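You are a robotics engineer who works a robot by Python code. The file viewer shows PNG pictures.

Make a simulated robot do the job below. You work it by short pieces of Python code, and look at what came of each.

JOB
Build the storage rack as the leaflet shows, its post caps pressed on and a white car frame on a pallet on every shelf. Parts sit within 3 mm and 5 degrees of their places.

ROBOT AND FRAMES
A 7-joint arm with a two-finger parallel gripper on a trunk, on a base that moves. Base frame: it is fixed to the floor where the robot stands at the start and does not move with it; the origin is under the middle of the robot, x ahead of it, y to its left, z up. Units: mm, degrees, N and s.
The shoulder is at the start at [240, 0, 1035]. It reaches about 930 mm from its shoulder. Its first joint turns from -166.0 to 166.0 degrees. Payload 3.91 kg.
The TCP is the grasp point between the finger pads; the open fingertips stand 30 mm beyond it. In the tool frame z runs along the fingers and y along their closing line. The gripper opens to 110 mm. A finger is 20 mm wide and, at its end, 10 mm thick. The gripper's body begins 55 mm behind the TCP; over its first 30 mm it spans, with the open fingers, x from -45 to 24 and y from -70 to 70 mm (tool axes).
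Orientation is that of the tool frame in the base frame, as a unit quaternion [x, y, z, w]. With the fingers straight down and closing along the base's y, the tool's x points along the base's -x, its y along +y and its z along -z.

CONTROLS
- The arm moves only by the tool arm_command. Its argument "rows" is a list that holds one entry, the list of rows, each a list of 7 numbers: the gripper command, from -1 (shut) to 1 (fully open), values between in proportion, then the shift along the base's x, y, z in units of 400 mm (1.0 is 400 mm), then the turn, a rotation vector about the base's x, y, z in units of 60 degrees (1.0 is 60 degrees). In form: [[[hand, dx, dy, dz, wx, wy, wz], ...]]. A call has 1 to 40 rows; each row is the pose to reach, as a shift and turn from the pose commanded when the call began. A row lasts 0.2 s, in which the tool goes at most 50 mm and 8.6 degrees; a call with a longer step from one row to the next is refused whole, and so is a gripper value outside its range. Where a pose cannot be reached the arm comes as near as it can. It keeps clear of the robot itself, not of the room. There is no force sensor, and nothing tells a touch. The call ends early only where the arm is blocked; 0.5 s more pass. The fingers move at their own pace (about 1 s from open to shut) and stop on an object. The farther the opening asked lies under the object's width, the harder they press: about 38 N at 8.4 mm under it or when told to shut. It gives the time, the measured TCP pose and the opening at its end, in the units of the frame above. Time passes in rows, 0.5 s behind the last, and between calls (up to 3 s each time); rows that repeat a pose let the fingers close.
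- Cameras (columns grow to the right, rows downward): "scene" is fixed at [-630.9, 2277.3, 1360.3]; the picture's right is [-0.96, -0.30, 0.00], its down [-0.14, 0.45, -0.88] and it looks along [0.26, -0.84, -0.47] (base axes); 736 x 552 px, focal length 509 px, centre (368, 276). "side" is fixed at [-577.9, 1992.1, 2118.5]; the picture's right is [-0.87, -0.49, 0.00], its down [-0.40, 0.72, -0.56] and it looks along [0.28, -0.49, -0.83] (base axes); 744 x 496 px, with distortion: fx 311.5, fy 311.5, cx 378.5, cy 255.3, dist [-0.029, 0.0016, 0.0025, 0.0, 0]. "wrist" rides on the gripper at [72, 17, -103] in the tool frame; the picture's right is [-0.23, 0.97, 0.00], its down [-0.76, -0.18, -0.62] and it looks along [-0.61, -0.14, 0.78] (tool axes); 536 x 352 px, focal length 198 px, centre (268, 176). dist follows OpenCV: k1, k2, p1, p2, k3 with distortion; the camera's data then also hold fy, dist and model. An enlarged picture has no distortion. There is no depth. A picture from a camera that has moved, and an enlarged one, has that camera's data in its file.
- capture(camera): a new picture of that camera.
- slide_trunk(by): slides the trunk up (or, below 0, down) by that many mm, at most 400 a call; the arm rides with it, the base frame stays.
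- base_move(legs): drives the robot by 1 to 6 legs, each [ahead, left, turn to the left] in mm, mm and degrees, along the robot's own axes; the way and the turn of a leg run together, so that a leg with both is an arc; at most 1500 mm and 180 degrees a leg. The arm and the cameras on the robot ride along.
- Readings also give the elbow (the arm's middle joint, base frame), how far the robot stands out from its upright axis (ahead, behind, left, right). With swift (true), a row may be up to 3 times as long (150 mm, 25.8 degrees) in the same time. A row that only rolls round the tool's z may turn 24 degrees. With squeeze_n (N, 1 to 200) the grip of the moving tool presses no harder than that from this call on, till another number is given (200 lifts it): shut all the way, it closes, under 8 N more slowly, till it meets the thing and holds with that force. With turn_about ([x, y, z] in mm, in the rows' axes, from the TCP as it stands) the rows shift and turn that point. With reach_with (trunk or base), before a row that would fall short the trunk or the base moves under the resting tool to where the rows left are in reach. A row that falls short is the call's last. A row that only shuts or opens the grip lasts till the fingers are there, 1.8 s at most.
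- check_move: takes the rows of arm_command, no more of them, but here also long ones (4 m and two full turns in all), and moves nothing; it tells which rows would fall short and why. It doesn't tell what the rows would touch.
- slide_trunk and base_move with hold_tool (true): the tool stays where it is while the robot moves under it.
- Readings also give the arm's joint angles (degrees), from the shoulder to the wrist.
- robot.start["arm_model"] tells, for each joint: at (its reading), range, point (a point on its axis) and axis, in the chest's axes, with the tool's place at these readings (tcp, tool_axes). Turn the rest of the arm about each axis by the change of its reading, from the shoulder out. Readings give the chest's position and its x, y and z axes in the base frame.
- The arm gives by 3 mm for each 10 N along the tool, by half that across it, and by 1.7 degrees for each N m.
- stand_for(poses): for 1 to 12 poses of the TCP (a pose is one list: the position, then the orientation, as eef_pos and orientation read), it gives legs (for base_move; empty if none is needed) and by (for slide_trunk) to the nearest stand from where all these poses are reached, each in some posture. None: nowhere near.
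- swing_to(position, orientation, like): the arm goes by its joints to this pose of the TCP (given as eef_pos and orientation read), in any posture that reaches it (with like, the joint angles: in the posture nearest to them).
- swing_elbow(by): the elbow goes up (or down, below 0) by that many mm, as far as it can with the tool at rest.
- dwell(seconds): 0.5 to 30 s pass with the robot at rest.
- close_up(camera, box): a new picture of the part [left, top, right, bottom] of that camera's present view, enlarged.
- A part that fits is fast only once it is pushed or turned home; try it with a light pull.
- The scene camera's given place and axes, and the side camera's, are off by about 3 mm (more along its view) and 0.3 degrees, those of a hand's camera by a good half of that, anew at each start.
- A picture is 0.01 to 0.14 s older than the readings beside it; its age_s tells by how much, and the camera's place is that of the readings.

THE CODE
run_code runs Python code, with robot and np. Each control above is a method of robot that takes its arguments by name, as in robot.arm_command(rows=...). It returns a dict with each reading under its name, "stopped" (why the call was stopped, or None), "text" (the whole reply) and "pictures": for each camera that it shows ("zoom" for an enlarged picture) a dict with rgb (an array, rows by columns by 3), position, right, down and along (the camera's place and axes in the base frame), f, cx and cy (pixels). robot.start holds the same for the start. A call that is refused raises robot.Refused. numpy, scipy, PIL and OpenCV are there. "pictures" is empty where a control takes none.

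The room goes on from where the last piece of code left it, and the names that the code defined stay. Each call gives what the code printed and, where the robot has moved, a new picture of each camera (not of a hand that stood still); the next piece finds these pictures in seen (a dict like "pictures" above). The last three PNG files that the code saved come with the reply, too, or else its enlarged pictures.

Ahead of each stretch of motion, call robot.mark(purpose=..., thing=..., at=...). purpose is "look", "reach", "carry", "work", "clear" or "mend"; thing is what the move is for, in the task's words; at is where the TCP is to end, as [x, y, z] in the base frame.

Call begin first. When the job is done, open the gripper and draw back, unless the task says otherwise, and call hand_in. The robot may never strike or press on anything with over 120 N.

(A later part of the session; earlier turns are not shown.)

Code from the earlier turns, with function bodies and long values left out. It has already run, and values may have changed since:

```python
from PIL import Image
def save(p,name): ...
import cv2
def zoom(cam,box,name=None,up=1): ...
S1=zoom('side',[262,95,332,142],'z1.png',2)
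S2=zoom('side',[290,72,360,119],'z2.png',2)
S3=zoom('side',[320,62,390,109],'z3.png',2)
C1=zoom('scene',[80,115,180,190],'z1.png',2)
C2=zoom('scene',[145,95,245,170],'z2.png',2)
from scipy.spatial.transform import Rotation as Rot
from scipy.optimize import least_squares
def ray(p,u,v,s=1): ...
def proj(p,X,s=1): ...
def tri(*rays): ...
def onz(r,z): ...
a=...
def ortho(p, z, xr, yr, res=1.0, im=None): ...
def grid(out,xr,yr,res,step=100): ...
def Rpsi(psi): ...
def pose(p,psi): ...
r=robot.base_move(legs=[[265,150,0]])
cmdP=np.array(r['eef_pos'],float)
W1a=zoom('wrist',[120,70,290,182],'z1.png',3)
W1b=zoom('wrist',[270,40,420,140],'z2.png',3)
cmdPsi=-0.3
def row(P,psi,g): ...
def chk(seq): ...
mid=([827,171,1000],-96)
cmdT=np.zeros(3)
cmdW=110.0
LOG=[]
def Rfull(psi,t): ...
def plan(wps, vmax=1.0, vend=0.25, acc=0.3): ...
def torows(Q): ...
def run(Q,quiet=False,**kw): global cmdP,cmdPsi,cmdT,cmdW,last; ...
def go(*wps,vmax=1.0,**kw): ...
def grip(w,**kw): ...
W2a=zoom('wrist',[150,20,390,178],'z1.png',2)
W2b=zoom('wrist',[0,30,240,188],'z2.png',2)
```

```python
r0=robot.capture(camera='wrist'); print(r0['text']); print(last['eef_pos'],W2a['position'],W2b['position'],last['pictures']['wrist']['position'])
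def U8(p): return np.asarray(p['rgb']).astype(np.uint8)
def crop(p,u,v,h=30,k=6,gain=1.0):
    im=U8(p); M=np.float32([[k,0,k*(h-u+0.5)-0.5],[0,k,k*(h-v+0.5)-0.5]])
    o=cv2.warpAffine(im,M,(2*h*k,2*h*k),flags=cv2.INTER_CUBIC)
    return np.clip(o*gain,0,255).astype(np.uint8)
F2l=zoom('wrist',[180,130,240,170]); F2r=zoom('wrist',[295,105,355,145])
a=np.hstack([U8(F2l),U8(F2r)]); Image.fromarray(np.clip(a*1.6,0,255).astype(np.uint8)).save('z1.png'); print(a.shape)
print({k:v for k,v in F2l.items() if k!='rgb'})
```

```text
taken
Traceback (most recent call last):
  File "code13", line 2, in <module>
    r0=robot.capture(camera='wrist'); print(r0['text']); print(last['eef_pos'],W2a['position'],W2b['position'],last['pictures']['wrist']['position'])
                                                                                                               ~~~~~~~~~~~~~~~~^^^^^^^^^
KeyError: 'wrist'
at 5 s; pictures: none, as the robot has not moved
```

```python
print(last['eef_pos'],W2a['position'],W2b['position'],seen['wrist']['position'], r0.keys())
def U8(p): return np.asarray(p['rgb']).astype(np.uint8)
def crop(p,u,v,h=30,k=6,gain=1.0):
    im=U8(p); M=np.float32([[k,0,k*(h-u+0.5)-0.5],[0,k,k*(h-v+0.5)-0.5]])
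    o=cv2.warpAffine(im,M,(2*h*k,2*h*k),flags=cv2.INTER_CUBIC)
    return np.clip(o*gain,0,255).astype(np.uint8)
F2l=zoom('wrist',[180,130,240,170]); F2r=zoom('wrist',[295,105,355,145])
a=np.hstack([U8(F2l),U8(F2r)]); Image.fromarray(np.clip(a*1.6,0,255).astype(np.uint8)).save('z1.png'); print(a.shape)
print({k:v for k,v in F2l.items() if k!='rgb'})
```

```text
[889.5, 320.1, 883.9] [819.8 345.7 988.1] [819.8 345.7 988.1] [819.8 345.7 988.1] dict_keys(['stopped', 'text', 'taken', 'pictures'])
(352, 1072, 3)
{'position': array([819.8, 345.7, 988.1]), 'right': array([0.34, 0.94, 0.  ]), 'down': array([ 0.74, -0.26,  0.62]), 'along': array([ 0.59, -0.21, -0.78]), 'f': 1738.7, 'cx': 778.4, 'cy': 404.8, 'age_s': 0.049}
at 5 s; pictures: z1.png
```

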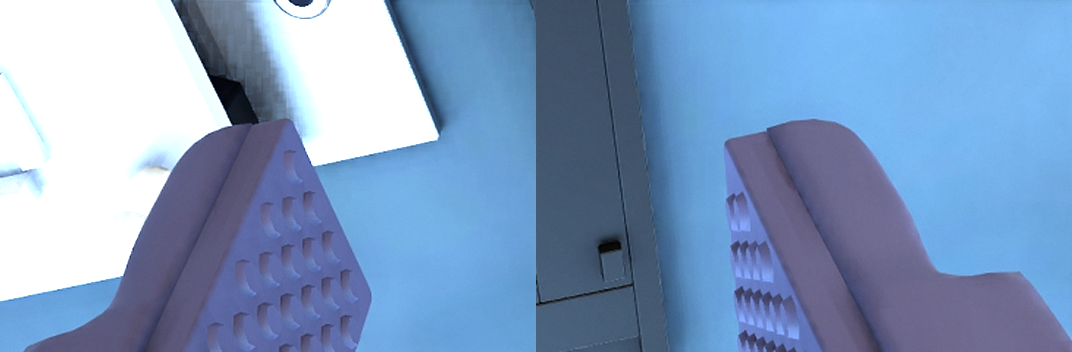

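```python
def camR(p):
    M=np.stack([p['right'],p['down'],p['along']],1).astype(float); u,s,vt=np.linalg.svd(M); return u@vt
MS=[]
def addmount(rd,p):
    Rt=Rot.from_quat(rd['orientation']).as_matrix(); MS.append((Rt.T@(np.array(p['position'])-np.array(rd['eef_pos'])),Rt.T@camR(p)))
addmount(robot.start,robot.start['pictures']['wrist']); addmount(r,W1a); addmount(last,W2a)
for m in MS: print(m[0],Rot.from_matrix(m[1]).as_rotvec(degrees=True))
Mt=np.mean([m[0] for m in MS],0); MR=Rot.from_matrix([m[1] for m in MS]).mean().as_matrix()
def toolpose(p):
    Rt=camR(p)@MR.T; return np.array(p['position'])-Rt@Mt,Rt
def ncoord(p,u,v,s=1): return np.array([(u/s-p['cx'])/p['f'],(v/s-p['cy'])/p['f']])
def toolray(p,u,v,s=1,dt=np.zeros(3),dr=np.zeros(3)):
    d=MR@Rot.from_rotvec(dr,degrees=True).as_matrix()@np.r_[ncoord(p,u,v,s),1]; return Mt+dt,d/np.linalg.norm(d)
def ony(r,y): o,d=r; return o+d*(y-o[1])/d[1]
FO=[(F2l,290,120,1,(1,-1),76.5),(F2l,372,294,1,(-1,-1),76.5),(F2r,190,142,1,(1,1),76.5),(W1a,683,735,3,(1,-1),110.1),(W1a,783,915,3,(-1,-1),110.1),(W1b,753,801,3,(1,1),110.1)]
for p,u,v,s,(sx,sy),w in FO: print(sx,sy,w,ony(toolray(p,u,v,s),sy*w/2),onz(toolray(p,u,v,s),30))
for n,a,b in [('boltFL',(W1a,1063,327,3),(W2a,182,246,2)),('boltBL',(W1a,1108,521,3),(W2a,285,486,2)),('hb2',(W1b,268,582,3),(W2a,952,4,2)),
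   ('plateFL',(W1a,1077,222,3),(W2a,164,92,2)),('plateBL',(W1a,1158,595,3),(W2a,355,560,2)),('pal',(W1a,1145,186,3),(W2a,240,22,2)),('bar',(W1a,1330,266,3),(W2a,508,111,2)),
   ('shelfFL',(W1a,989,238,3),(W2b,701,70,2))]:
    print(n,tri(ray(*a),ray(*b)))
```

```text
[  72.9   16.8 -102.9] [-27.47 -34.48  98.79]
[  72.99   15.16 -102.9 ] [-27.22 -34.54  98.74]
[  72.58   17.47 -103.91] [-27.63 -34.62  98.8 ]
1 -1 76.5 [ 13.45 -38.25  22.15] [  9.73 -41.68  30.  ]
-1 -1 76.5 [ -4.51 -38.25  22.44] [ -9.16 -41.54  30.  ]
1 1 76.5 [ 5.14 38.25 39.95] [ 9.84 36.74 30.  ]
1 -1 110.1 [ 12.69 -55.05  23.83] [  9.77 -58.52  30.  ]
-1 -1 110.1 [ -5.43 -55.05  24.14] [ -9.03 -58.34  30.  ]
1 1 110.1 [ 6.89 55.05 36.4 ] [ 9.91 53.28 30.  ]
boltFL (array([833.92, 267.92, 796.9 ]), [0.87, 0.87])
boltBL (array([887.48, 259.6 , 790.2 ]), [0.09, 0.09])
hb2 (array([842.87, 408.31, 811.  ]), [0.9, 0.9])
plateFL (array([811.11, 280.02, 799.24]), [0.72, 0.72])
plateBL (array([912.46, 265.18, 787.45]), [0.39, 0.39])
pal (array([807.01, 298.32, 800.66]), [0.66, 0.66])
bar (array([833.24, 336.39, 806.26]), [1.15, 1.15])
shelfFL (array([806.96, 261.65, 810.81]), [0.61, 0.61])
at 5 s; pictures: none, as the robot has not moved
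```

```python
W2c=zoom('wrist',[340,0,536,129],'z1.png',2)
W2d=zoom('wrist',[185,0,335,99]); W2e=zoom('wrist',[215,105,365,204])
Image.fromarray(np.clip(cv2.resize(np.vstack([U8(W2d),U8(W2e)]),None,fx=2,fy=2,interpolation=cv2.INTER_CUBIC)*1.6,0,255).astype(np.uint8)).save('z2.png')
C4=zoom('scene',[150,105,230,165],'z3.png',1.5)
print(U8(W2d).shape)
```

```text
(352, 536, 3)
at 5 s; pictures: z1.png, z2.png, z3.png
```

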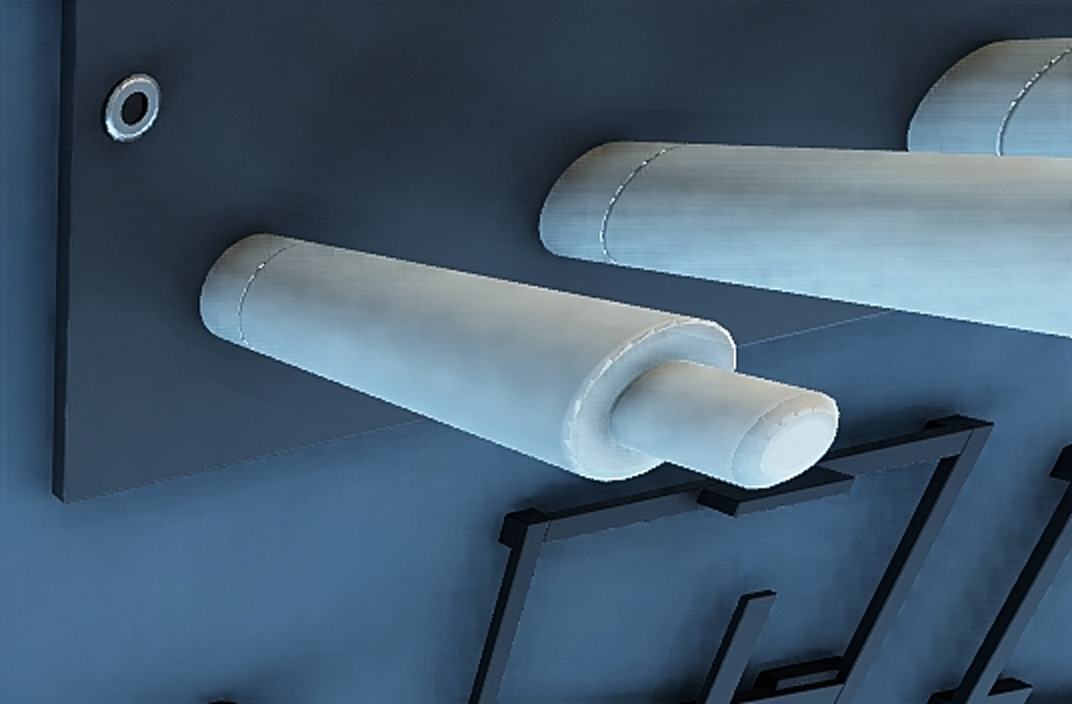

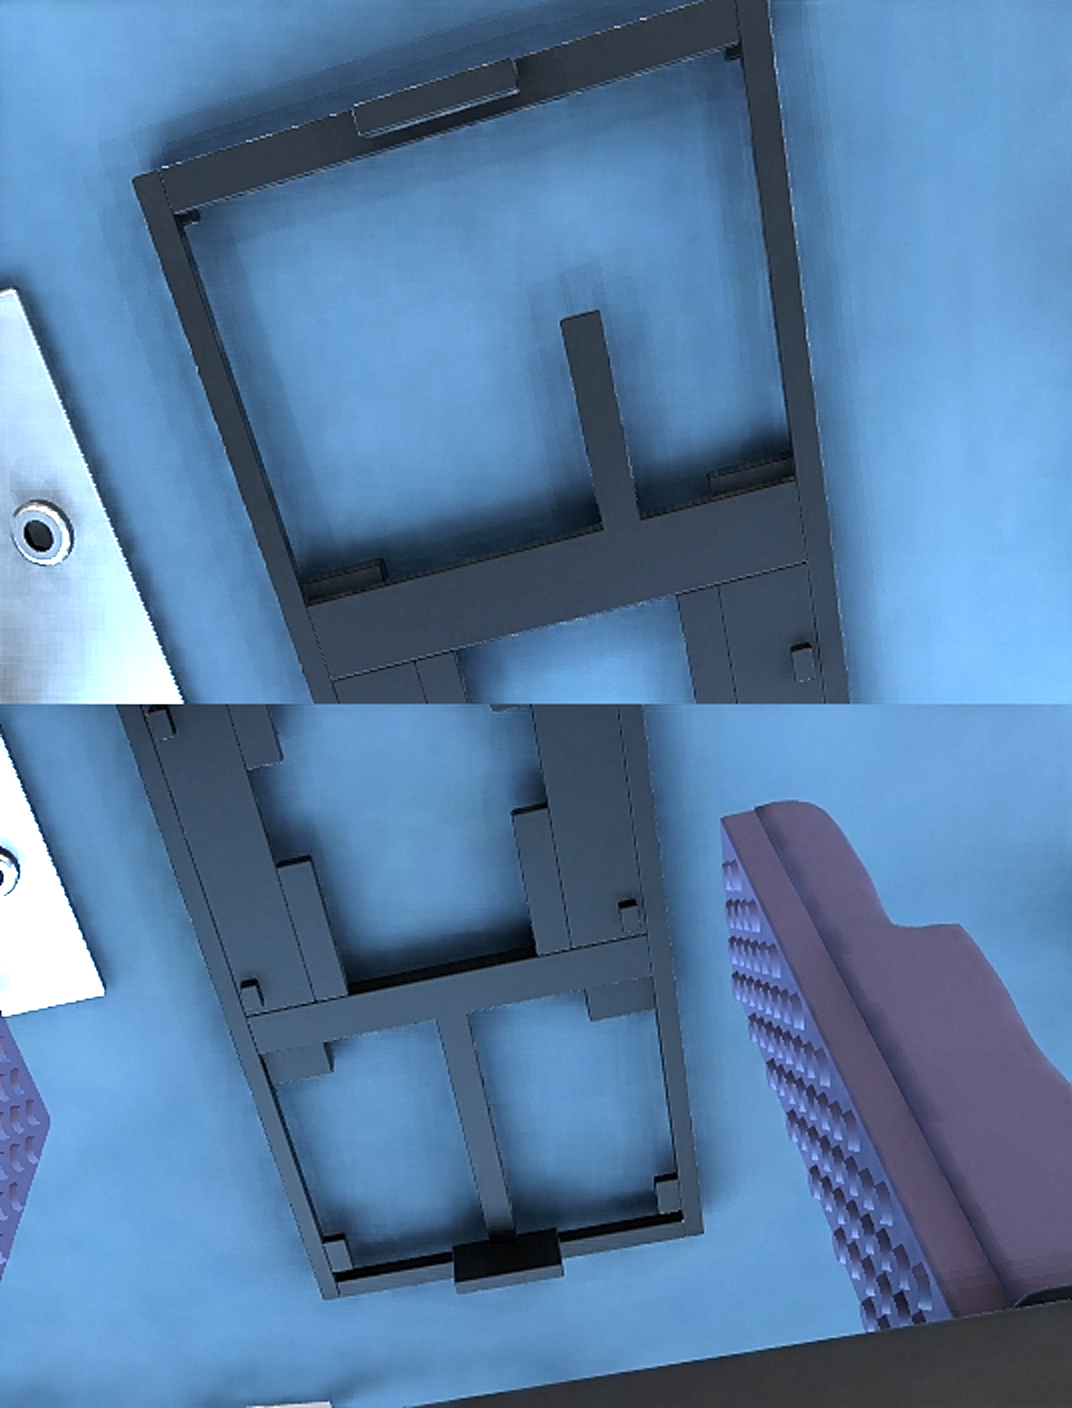

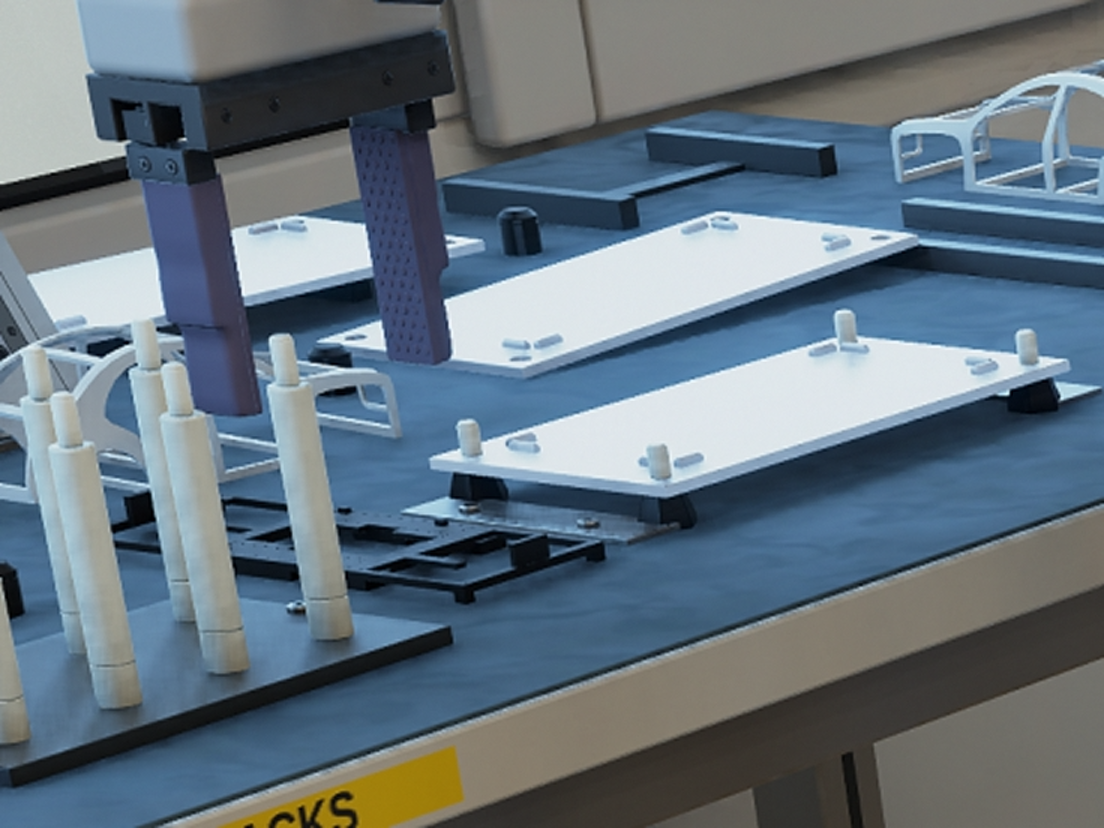

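```python
PAR={}; PRI={}; OBS=[]; VIEWS={}; PT={}
def par(n,v,sig=None):
    PAR[n]=np.atleast_1d(np.array(v,float))
    if sig is not None: PRI[n]=(PAR[n].copy(),np.broadcast_to(sig,PAR[n].shape))
par('dt',[0,0,0],2.0); par('dr',[0,0,0],0.2)
for c in('scene','side'): par(c+'_t',[0,0,0],[3,3,6]); par(c+'_r',[0,0,0],0.3)
def addview(name,p,rd=None):
    t,R=toolpose(p)
    if rd is not None:
        t=(t+np.array(rd['eef_pos']))/2; R=Rot.from_matrix([R,Rot.from_quat(rd['orientation']).as_matrix()]).mean().as_matrix()
    VIEWS[name]=(t,R); par(name+'_t',[0,0,0],0.5); par(name+'_r',[0,0,0],0.08)
def RV(v): return cv2.Rodrigues(np.radians(np.asarray(v,float)))[0]
def vtool(q,name): t,R=VIEWS[name]; return t+q[name+'_t'],RV(q[name+'_r'])@R
FIX={'scene':(np.array(C1['position']),camR(C1)),'side':(np.array(S1['position']),camR(S1))}
def vcam(q,name):
    if name in FIX: t,R=FIX[name]; return t+R@q[name+'_t'],R@RV(q[name+'_r'])
    if name=='tool': t,R=np.zeros(3),np.eye(3)
    else: t,R=vtool(q,name)
    return t+R@(Mt+q['dt']),R@MR@RV(q['dr'])
def fr(f,x,y,z):
    c,s=np.cos(np.radians(f[2])),np.sin(np.radians(f[2])); return np.array([f[0]+c*x-s*y,f[1]+s*x+c*y,z])
def ob(view,p,s,items,sig=2.0):
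    for n,(u,v) in items.items(): OBS.append((view,n,ncoord(p,u,v,s),sig/s/p['f']))
def solve(free=None,show=4):
    names=[n for n in PAR if free is None or n in free]; idx=np.cumsum([0]+[len(PAR[n]) for n in names])
    def unp(x): q=dict(PAR); q.update({n:x[idx[i]:idx[i+1]] for i,n in enumerate(names)}); return q
    def res(x):
        q=unp(x); cams={v:vcam(q,v) for v in set(o[0] for o in OBS)}; pts={n:PT[n](q) for n in set(o[1] for o in OBS)}; out=[]
        for v,n,c,s in OBS:
            t,R=cams[v]; X=(pts[n]-t)@R; out.append((X[:2]/X[2]-c)/s)
        for n,(m,s) in PRI.items(): out.append((q[n]-m)/s)
        return np.concatenate(out)
    sol=least_squares(res,np.concatenate([PAR[n] for n in names]),loss='soft_l1',f_scale=2,x_scale='jac',max_nfev=30)
    PAR.update(unp(sol.x)); global SD
    cov=np.linalg.pinv(sol.jac.T@sol.jac); sd=np.sqrt(np.diag(cov)); SD={n:sd[idx[i]:idx[i+1]] for i,n in enumerate(names)}
    e=np.linalg.norm(sol.fun[:2*len(OBS)].reshape(-1,2),axis=1); print('rms',np.sqrt((e**2).mean()/2).round(2),[(OBS[i][0],OBS[i][1],round(float(e[i]),1)) for i in np.argsort(-e)[:show]])
def pp(*ns):
    for n in ns: print(n,PAR[n],'+-',SD.get(n))
SG={'FL':(-1,1),'BL':(1,1),'BR':(1,-1),'FR':(-1,-1)}
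par('rack',[845,150,-6.3]); par('zt',796); par('bolt',[25,119,800]); par('plate',[50,129,798]); par('shelf',[50,108,813]); par('pin',[39.5,97,825])
for k,(a,b) in SG.items():
    for n in('bolt','plate','shelf','pin'): PT[n+k]=lambda q,n=n,a=a,b=b: fr(q['rack'],a*q[n][0],b*q[n][1],q[n][2])
par('hold',[852,495,-6.3]); par('hp',[50,92,802]); par('hb',[86,804]); par('hpost',[27,44,897])
for k,(a,b) in SG.items(): PT['hp'+k]=lambda q,a=a,b=b: fr(q['hold'],a*q['hp'][0],b*q['hp'][1],q['hp'][2])
PT['hb1']=lambda q: fr(q['hold'],0,q['hb'][0],q['hb'][1]); PT['hb2']=lambda q: fr(q['hold'],0,-q['hb'][0],q['hb'][1])
for i in range(4):
    for a,k in((-1,'F'),(1,'B')): PT[f'post{k}{i}']=lambda q,a=a,i=i: fr(q['hold'],a*q['hpost'][0],(i-1.5)*q['hpost'][1],q['hpost'][2])
par('pal',[83,33,803]); par('pal3',[892,321,-6.6]); par('pal2',[1005,485,-6]); 
for j in(2,3):
    for k,(a,b) in SG.items():
        PT[f'p{j}{k}']=lambda q,a=a,b=b,j=j: fr(q[f'pal{j}'],a*q['pal'][0],b*q['pal'][1],q['pal'][2])
        PT[f'p{j}{k}b']=lambda q,a=a,b=b,j=j: fr(q[f'pal{j}'],a*q['pal'][0],b*q['pal'][1],q['zt'][0])
par('fing',[9.5,0.9,29.7],[0.5,1,0.5])
def fpt(q,sx,sy,w): return np.array([sx*q['fing'][0],sy*(w/2+q['fing'][1]),q['fing'][2]])
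for i,(p,u,v,s,(sx,sy),w) in enumerate(FO):
    PT[f'f{i}']=lambda q,sx=sx,sy=sy,w=w: fpt(q,sx,sy,w); ob('tool',p,s,{f'f{i}':(u,v)},2.5)
addview('v0',robot.start['pictures']['wrist'],robot.start); addview('v1',W1a,r); addview('v2',W2a,last)
def fworld(name,view,sx,sy,w):
    def f(q): t,R=vtool(q,view); return t+R@fpt(q,sx,sy,w)
    PT[name]=f
fworld('fa','v2',-1,-1,76.5); fworld('fb','v2',1,-1,76.5); fworld('fc','v0',-1,-1,110.1); fworld('fd','v0',1,-1,110.1)
ob('scene',C4,1.5,dict(fa=(387,361),fb=(435,364))); ob('side',S3,2,dict(fc=(1056,289),fd=(1105,298)))
ob('v1',W1a,3,dict(boltFL=(1063,327),boltBL=(1108,521),boltFR=(136,442),boltBR=(237,622),plateFL=(1077,222),plateBL=(1158,595),plateFR=(64,352),plateBR=(259,697),shelfFL=(989,238),shelfBL=(1084,634),shelfBR=(305,721),shelfFR=(103,354),pinFL=(946,300),pinBL=(1029,619),pinBR=(306,700),pinFR=(141,404),p3FR=(1145,187),p3FL=(1428,155),p3BL=(1493,773),p3BR=(1263,798)))
ob('v1',W1b,3,dict(hb2=(268,582),hb1=(1123,475),hpFR=(222,287),hpFL=(1219,154),hpBR=(245,811),postF0=(428,546),postF1=(709,510),postF2=(996,473),postF3=(1287,437),postB0=(426,862),postB1=(680,832),postB3=(1203,769),p2FR=(573,860)))
ob('v2',W2a,2,dict(boltFL=(181,247),boltBL=(285,486),plateFL=(164,93),plateBL=(355,560)),1.5); ob('v2',W2b,2,dict(shelfFL=(701,70),pinFL=(645,166)))
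ob('v2',W2d,2,dict(p3FR=(133,179))); ob('v2',W2e,2,dict(p3BR=(325,595),p3BL=(703,529)))
ob('v2',W2c,2,dict(hb2=(134,107),hpBR=(65,502),p2FR=(521,524),p2FL=(993,423))); ob('v2',W2c,2,dict(postB0=(797,446)),5)
ob('side',S1,2,dict(hb1=(796,846),hb2=(1132,610),hpFL=(903,919),hpFR=(1266,663),hpBL=(682,815),p3FL=(1278,572),p3FLb=(1279,588),p3FR=(1401,490),p3BR=(1062,343),p3BL=(936,420),postF3=(842,611),postB3=(723,555),postF0=(1121,424),postB0=(1002,371),p2BR=(527,485),p2BL=(394,570)))
ob('scene',C1,2,dict(hb1=(906,636),hb2=(1345,497),hpFL=(1042,676),hpBL=(756,636),postF3=(973,308),postB3=(820,288),postF0=(1328,211),postB0=(1184,196),p2BL=(396,527)))
ob('scene',C2,2,dict(hpFR=(555,817),boltFL=(700,701),boltBL=(574,685),plateBL=(501,694),plateFR=(1250,562),shelfBL=(532,634),shelfFL=(793,665),shelfFR=(1214,531),pinFL=(775,625),pinBL=(572,598),pinBR=(974,481),pinFR=(1168,501),p3FLb=(573,790),p3FL=(572,773),p3FR=(718,727)))
ob('side',S2,2,dict(plateBL=(645,865),plateFL=(842,951),plateFR=(1272,648),shelfBL=(670,806),shelfFL=(880,893),shelfFR=(1243,634),boltFL=(806,914),boltBL=(704,871),pinFL=(869,849),pinBL=(703,775),pinBR=(1043,546),pinFR=(1205,611)))
import time; t0=time.time(); solve(show=8); print(time.time()-t0); pp(*PAR)
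```

```text
rms 1.15 [('v2', 'hb2', 7.2), ('v1', 'hb1', 6.3), ('scene', 'shelfFL', 4.8), ('v1', 'hb2', 4.6), ('scene', 'hb2', 4.4), ('side', 'hb2', 4.2), ('side', 'shelfFL', 2.8), ('v2', 'shelfFL', 2.7)]
1.97947096824646
dt [-0.49  2.25 -0.88] +- [0.4  0.3  0.72]
dr [ 0.18  0.08 -0.04] +- [0.1  0.09 0.08]
scene_t [-1.52 -0.46  5.08] +- [2.71 2.48 3.76]
scene_r [ 0.12  0.06 -0.21] +- [0.05 0.06 0.08]
side_t [-1.3   1.47 -4.17] +- [2.55 2.43 3.41]
side_r [ 0.19 -0.12  0.01] +- [0.06 0.06 0.07]
rack [844.12 153.42  -6.38] +- [0.58 0.61 0.1 ]
zt [800.84] +- [0.93]
bolt [ 24.89 118.26 805.08] +- [0.16 0.3  0.88]
plate [ 47.76 125.78 802.11] +- [0.17 0.29 0.89]
shelf [ 49.86 107.13 815.71] +- [0.21 0.3  0.87]
pin [ 39.97  96.94 825.93] +- [0.18 0.26 0.87]
hold [850.76 497.69  -6.4 ] +- [0.58 0.5  0.11]
hp [ 52.16  92.14 804.85] +- [0.21 0.24 0.85]
hb [ 85.8  809.14] +- [0.29 0.87]
hpost [ 27.3   45.06 897.46] +- [0.13 0.12 0.79]
pal [ 82.74  32.92 805.86] +- [0.2  0.14 0.87]
pal3 [892.68 325.39  -6.44] +- [0.61 0.47 0.12]
pal2 [1005.99  494.69   -5.94] +- [0.8  0.63 0.26]
fing [ 9.5   0.98 29.75] +- [0.11 0.22 0.49]
v0_t [0.05 0.01 0.03] +- [0.46 0.48 0.46]
v0_r [-0.  0.  0.] +- [0.08 0.08 0.08]
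v1_t [ 0.23 -0.19  0.28] +- [0.43 0.42 0.44]
v1_r [0.02 0.01 0.04] +- [0.07 0.07 0.06]
v2_t [-0.36  0.14 -0.31] +- [0.44 0.4  0.44]
v2_r [-0.04  0.03  0.03] +- [0.08 0.08 0.07]
at 5 s; pictures: none, as the robot has not moved
```

```python
par('hbx',0); PT['hb1']=lambda q: fr(q['hold'],q['hbx'][0],q['hb'][0],q['hb'][1]); PT['hb2']=lambda q: fr(q['hold'],-q['hbx'][0],-q['hb'][0],q['hb'][1])
solve(); pp('hbx','zt','pal','pal3','dt','dr','rack','pin','shelf')
def yaw(R): return (Rot.from_matrix(R)*Rpsi(cmdPsi).inv()).as_rotvec(degrees=True)
t2,R2=vtool(PAR,'v2'); err=t2-cmdP; print(vtool(PAR,'v1')[0]-[776.6,368.1,1152.0],err,yaw(R2))
tgt=np.r_[PAR['pal3'][:2],PAR['zt'][0]+31.0]
go(dict(P=np.r_[(tgt-err)[:2],860],psi=PAR['pal3'][2],w=74,r=15),dict(P=tgt-err,v=0.4))
W3a=zoom('wrist',[130,0,400,178],'z1.png',2); rd3=last
C5=zoom('scene',[155,130,205,167],'z2.png',1)
```

```text
rms 1.14 [('v1', 'hb1', 10.1), ('scene', 'shelfFL', 4.8), ('scene', 'hb1', 4.8), ('side', 'hb1', 3.9)]
hbx [-1.53] +- [0.29]
zt [800.86] +- [0.93]
pal [ 82.76  32.9  805.86] +- [0.2  0.14 0.86]
pal3 [892.85 325.35  -6.46] +- [0.59 0.47 0.11]
dt [-0.43  2.29 -0.8 ] +- [0.4  0.29 0.72]
dr [ 0.14  0.07 -0.02] +- [0.1  0.09 0.08]
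rack [844.2  153.43  -6.4 ] +- [0.57 0.6  0.1 ]
pin [ 39.97  96.93 825.96] +- [0.18 0.26 0.87]
shelf [ 49.86 107.12 815.74] +- [0.21 0.3  0.87]
[-0.08 -0.93  0.02] [-2.43 -0.27 -0.95] [-0.01  0.17  0.06]
t=5.8 n=3 cmd [895.28 325.62 832.82] psi -6.46 | err [-1.98 -1.52 -1.42] rot [ 0.11 -0.12 -0.08] w=73.6 elbow [817.5, -28.0, 1049.1] j [35.0, 92.3, -91.4, 119.1, -88.9, 87.6, -89.6]
at 6 s; pictures: scene, wrist, side, z1.png, z2.png
```

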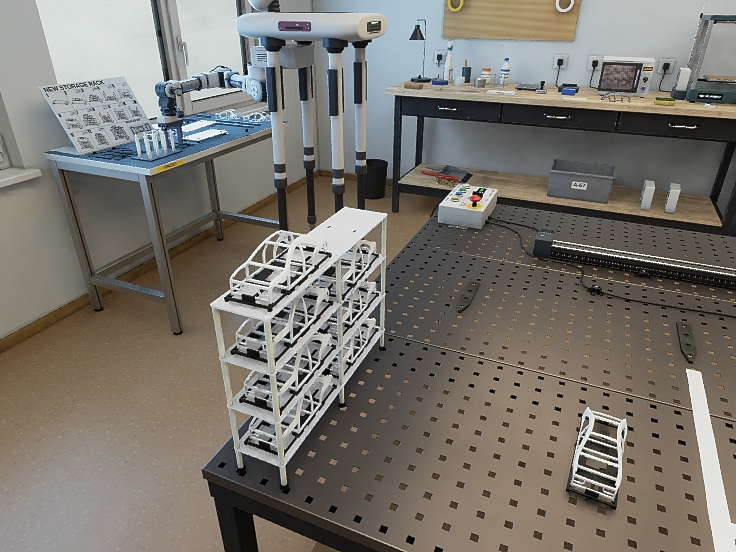

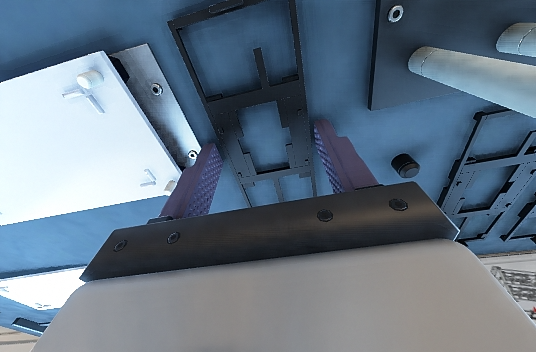

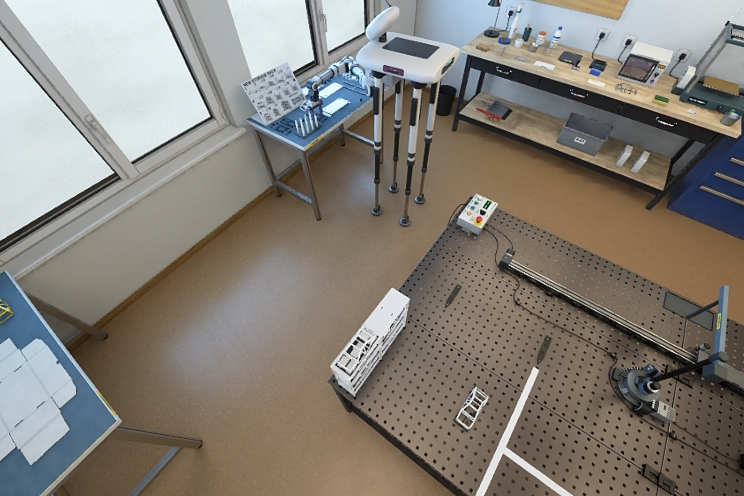

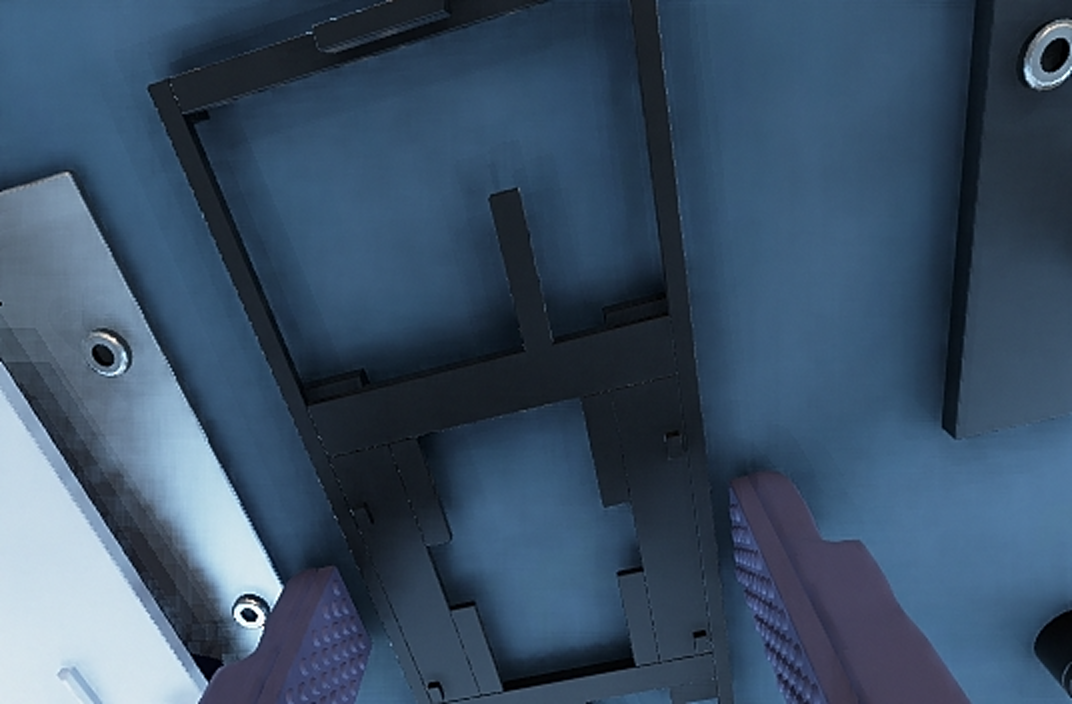

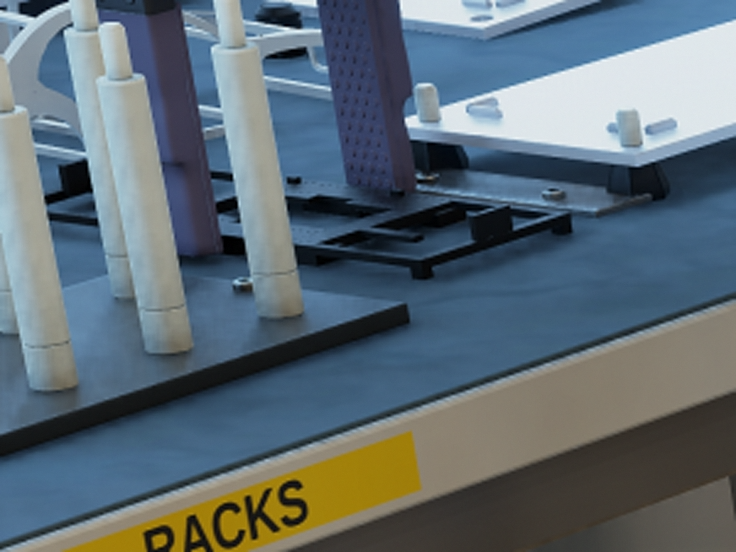

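```python
PT['hb2']=lambda q: fr(q['hold'],q['hbx'][0],-q['hb'][0],q['hb'][1])
addview('v3',W3a,rd3)
ob('v3',W3a,2,dict(boltFL=(106,355),boltBL=(249,611),plateFL=(70,173),p3FR=(148,88),hpBR=(957,438),hb2=(1055,56)),1.5)
solve(); pp('hbx','zt','pal','pal3','dt','dr','rack','pin','shelf')
t3,R3=vtool(PAR,'v3'); print(t3,t3-cmdP,yaw(R3), 'tip above table',t3[2]-30-PAR['zt'][0])
if t3[2]-30-PAR['zt'][0]<2.2:
    grip(0,squeeze_n=20)
    W4a=zoom('wrist',[130,0,400,178],'z1.png',2)
```

```text
rms 0.76 [('scene', 'shelfFL', 4.8), ('v2', 'shelfFL', 3.0), ('side', 'shelfFL', 2.8), ('v1', 'shelfFL', 2.0)]
hbx [2.47] +- [0.19]
zt [800.55] +- [0.9]
pal [ 82.86  32.93 805.56] +- [0.2  0.14 0.83]
pal3 [893.32 325.17  -6.45] +- [0.49 0.38 0.11]
dt [-0.17  2.46 -0.79] +- [0.38 0.29 0.71]
dr [ 0.05  0.03 -0.03] +- [0.09 0.09 0.08]
rack [844.47 153.13  -6.42] +- [0.48 0.52 0.1 ]
pin [ 40.02  97.03 825.56] +- [0.18 0.25 0.83]
shelf [ 49.92 107.23 815.37] +- [0.2  0.3  0.83]
[893.55 324.21 831.65] [-1.73 -1.41 -1.17] [ 0.13 -0.17 -0.09] tip above table 1.0962536253011876
t=7.0 n=1 cmd [895.28 325.62 832.82] psi -6.46 | err [-1.98 -1.52 -1.42] rot [ 0.22 -0.13 -0.08] w=65.3 elbow [817.5, -28.0, 1049.1] j [35.0, 92.2, -91.3, 119.1, -88.9, 87.6, -89.6]
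at 7 s; pictures: scene, wrist, side, z1.png
```

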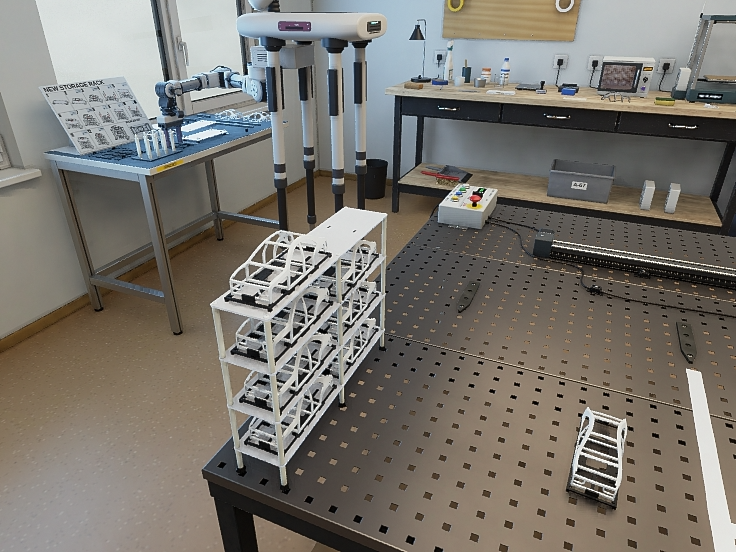

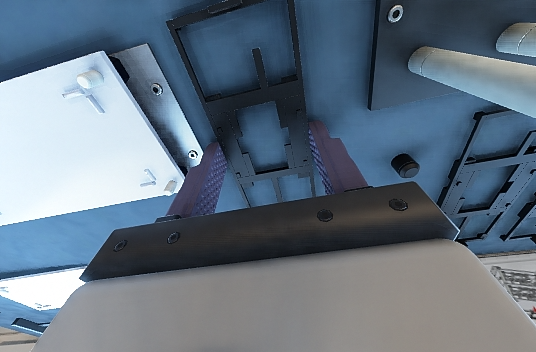

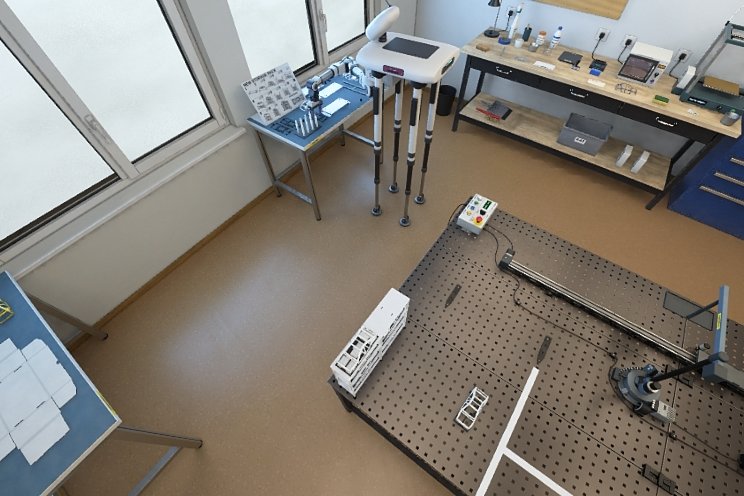

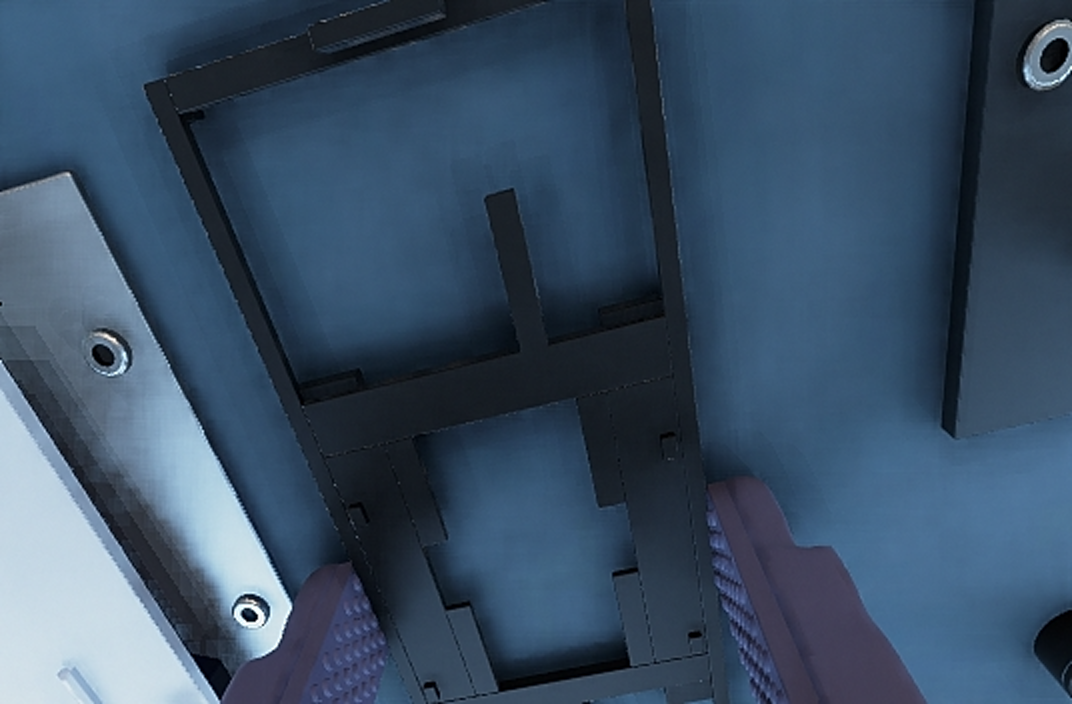

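```python
err=np.array([-1.9,-1.0,-1.1])
rk=PAR['rack'].copy(); zs=PAR['shelf'][2]
robot.mark(purpose='carry',thing='first pallet',at=[rk[0],rk[1],zs+31])
go(dict(P=cmdP+[0,0,72],r=30,v=0.7),dict(P=np.r_[rk[:2],905]-err,psi=rk[2]-90,r=25),dict(P=np.r_[rk[:2],zs+31.1+10]-err,v=0.5))
rd5=last
W5a=zoom('wrist',[110,0,400,190],'z1.png',2); W5b=zoom('wrist',[190,110,370,228],'z2.png',2)
```

```text
t=10.6 n=16 cmd [846.37 154.13 857.57] psi -96.42 | err [-0.67 -1.73 -2.17] rot [-0.16  0.01  0.09] w=65.3 elbow [672.7, -164.4, 1095.6] j [66.9, 99.3, -89.6, 134.8, -83.1, 83.8, -16.3]
at 11 s; pictures: scene, wrist, side, z1.png, z2.png
```

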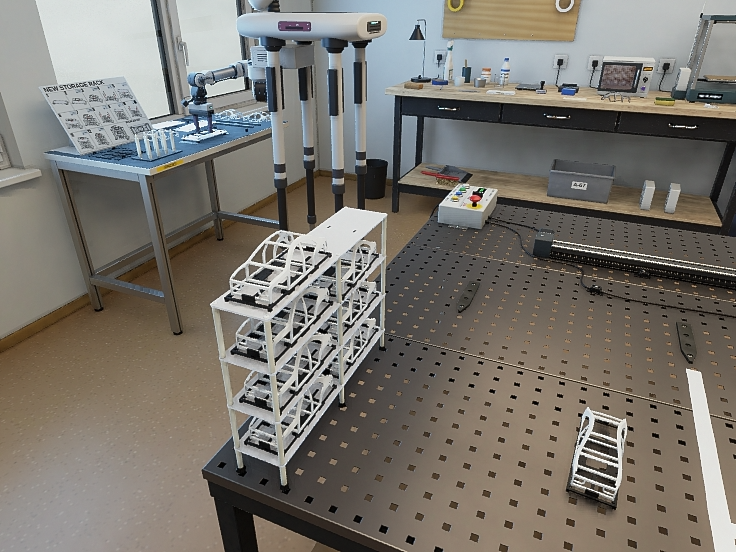

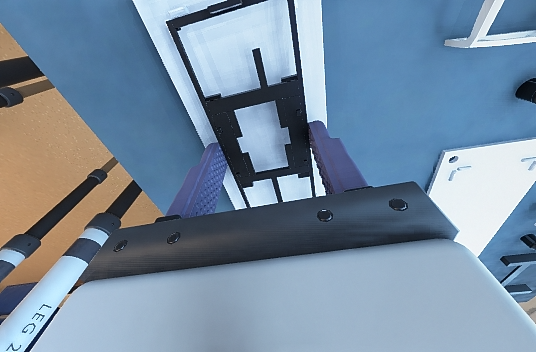

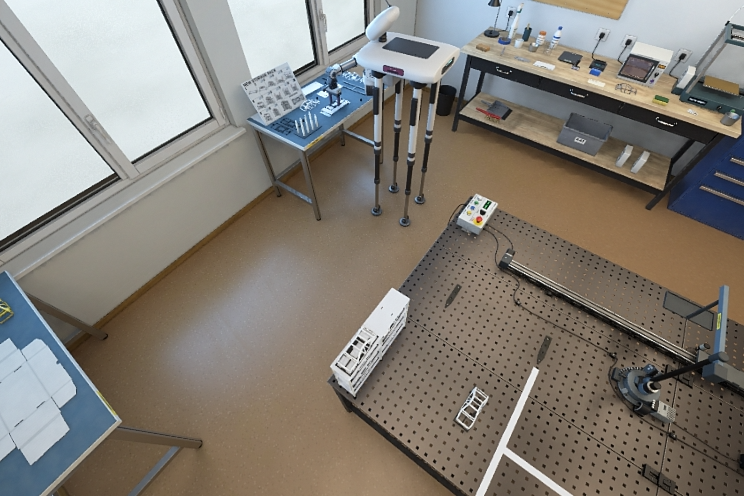

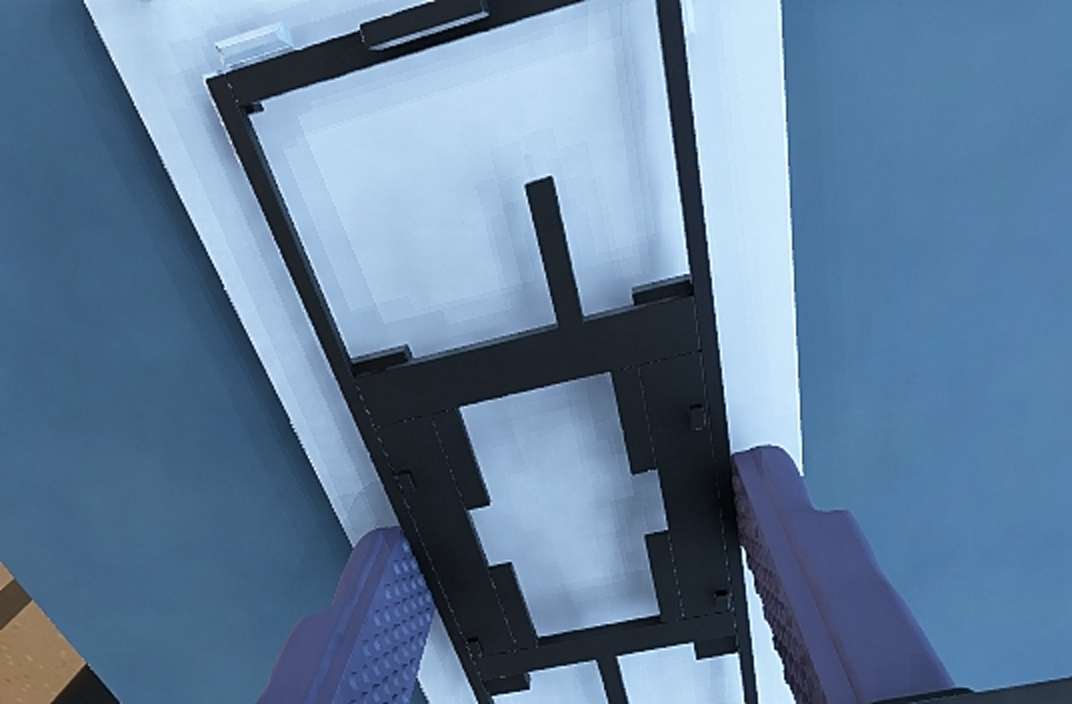

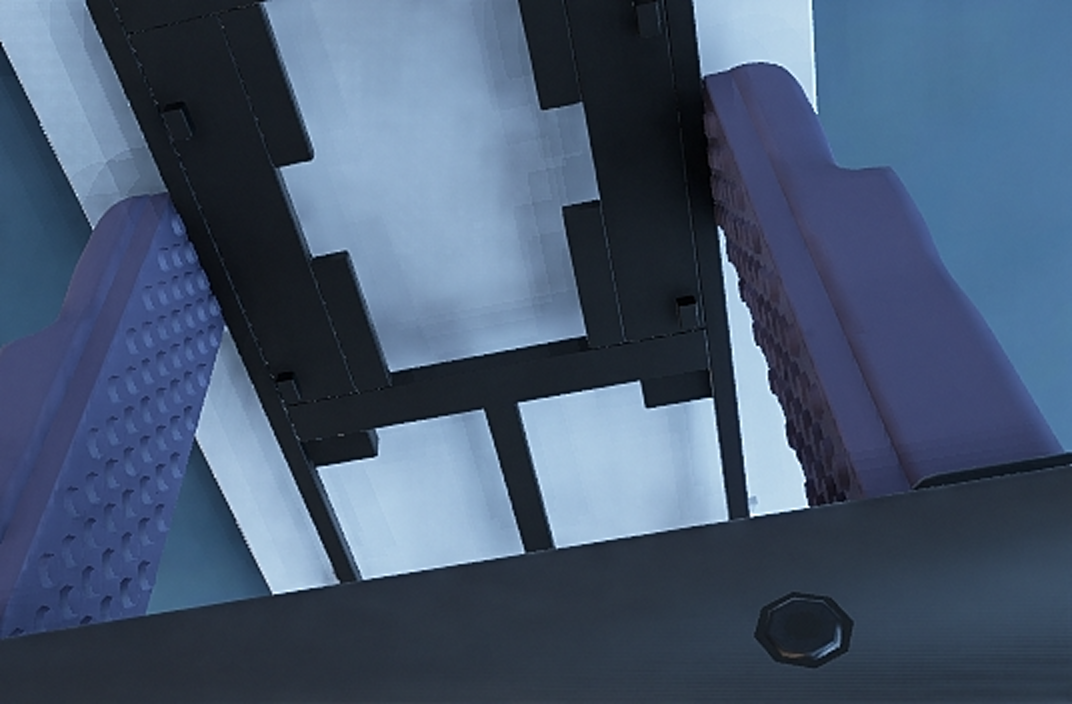

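```python
def cal(p,view):
    t,R=vcam(PAR,view); q=dict(p); q.update(position=t,right=R[:,0],down=R[:,1],along=R[:,2]); return q
def ortho2(ps,f,z,ur,vr,res=0.2,gain=1.0,step=10,lab=True):
    # frame f=(x,y,th): picture up = +u, left = +v
    us=np.arange(ur[1],ur[0],-res)-res/2; vs=np.arange(vr[1],vr[0],-res)-res/2
    V,U=np.meshgrid(vs,us); c,s=np.cos(np.radians(f[2])),np.sin(np.radians(f[2]))
    pts=np.stack([f[0]+c*U-s*V,f[1]+s*U+c*V,np.full_like(U,z)],-1); out=np.zeros(U.shape+(3,),np.uint8)
    for p in (ps if isinstance(ps,list) else [ps]):
        uv=proj(p,pts); im=U8(p); o=cv2.remap(im,(uv[...,0]-0.5).astype(np.float32),(uv[...,1]-0.5).astype(np.float32),cv2.INTER_CUBIC)
        m=(uv[...,0]>1)&(uv[...,0]<im.shape[1]-1)&(uv[...,1]>1)&(uv[...,1]<im.shape[0]-1); out[m]=o[m]
    out=np.clip(out*gain,0,255).astype(np.uint8)
    if lab:
        for u in np.arange(np.ceil(ur[0]/step)*step,ur[1],step):
            rr=int((ur[1]-u)/res); cv2.putText(out,str(int(u)),(2,rr+4),0,0.4,(255,0,0),1)
            for v in np.arange(np.ceil(vr[0]/step)*step,vr[1],step): cv2.drawMarker(out,(int((vr[1]-v)/res),rr),(255,0,0),cv2.MARKER_CROSS,5,1)
        for v in np.arange(np.ceil(vr[0]/step)*step,vr[1],step): cv2.putText(out,str(int(v)),(int((vr[1]-v)/res)-10,12),0,0.4,(255,0,0),1)
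    return out
def tofr(f,X):
    c,s=np.cos(np.radians(f[2])),np.sin(np.radians(f[2])); d=np.array(X)[...,:2]-f[:2]; return np.stack([c*d[...,0]+s*d[...,1],-s*d[...,0]+c*d[...,1],np.array(X)[...,2]],-1)
addview('v5',W5a,rd5); t5,R5=vtool(PAR,'v5'); print(t5,tofr(rk,t5),t5-cmdP)
p=cal(W5a,'v5')
for u,v in[(85,0),(351,543),(780,0),(803,470)]: print('edge',tofr(rk,onz(ray(p,u,v,2),zs)))
zp=t5[2]-31.1+5
for u,v in[(206,79),(398,522),(680,0),(757,700)]: print('pallet',tofr(rk,onz(ray(p,u,v,2),zp)))
a=[ortho2([cal(W2b,'v2')],rk,zs+1,(-55,-15),(65,110),0.1),ortho2([cal(W2b,'v2')],rk,zs+1,(15,55),(65,110),0.1),ortho2([cal(W2b,'v2')],rk,zs+1,(15,55),(-110,-65),0.1)]
b=[ortho2([cal(W5a,'v5')],rk,zs+1,(-55,-15),(65,110),0.1),ortho2([cal(W1a,'v1')],rk,zs+1,(-55,-15),(65,110),0.1),ortho2([cal(W1a,'v1')],rk,zs+1,(-55,-15),(-110,-65),0.1)]
Image.fromarray(np.vstack([np.hstack(a),np.hstack(b)])).save('z1.png')
```

```text
[846.15 151.96 855.58] [  1.8   -0.97 855.58] [-0.22 -2.16 -1.98]
edge [-49.29  95.96 815.37]
edge [-49.46   1.86 815.37]
edge [ 50.64  72.92 815.37]
edge [ 50.8   -3.2  815.37]
pallet [-31.22  82.52 829.48]
pallet [-31.44  11.07 829.48]
pallet [ 34.72  75.81 829.48]
pallet [ 34.54 -53.54 829.48]
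at 11 s; pictures: z1.png
```

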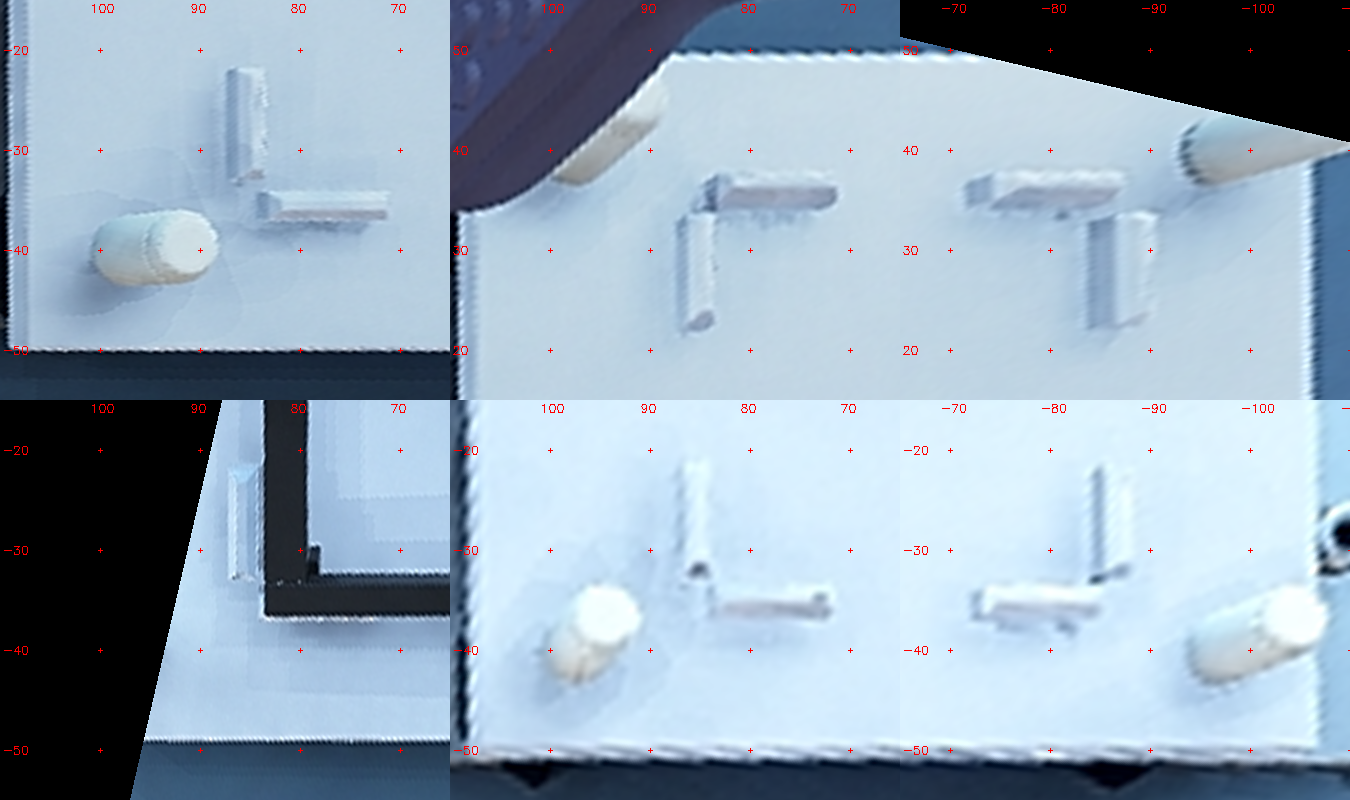

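```python
def dfr(f,u,v,z=0): return fr([0,0,f[2]],u,v,z)
P0=cmdP+dfr(rk,-1.0,0.5)
go(dict(P=P0+[0,0,-4],r=2,v=0.15),dict(P=P0+[0,0,-9.4],v=0.1))
rd6=last
W6a=zoom('wrist',[130,0,310,118],'z1.png',2)
addview('v6',W6a,rd6); t6,R6=vtool(PAR,'v6'); print(t6,tofr(rk,t6),t6-cmdP)
C6=zoom('scene',[178,118,230,150],'z2.png',1.5)
```

```text
t=11.3 n=2 cmd [845.43 154.73 848.17] psi -96.42 | err [ 0.57 -1.43 -0.17] rot [-0.09 -0.08  0.09] w=65.3 elbow [676.1, -163.2, 1094.8] j [66.6, 98.8, -90.8, 135.0, -84.4, 83.3, -15.9] 
[845.76 153.43 847.68] [  1.26   0.45 847.68] [ 0.34 -1.3  -0.49]
at 11 s; pictures: scene, wrist, side, z1.png, z2.png
```

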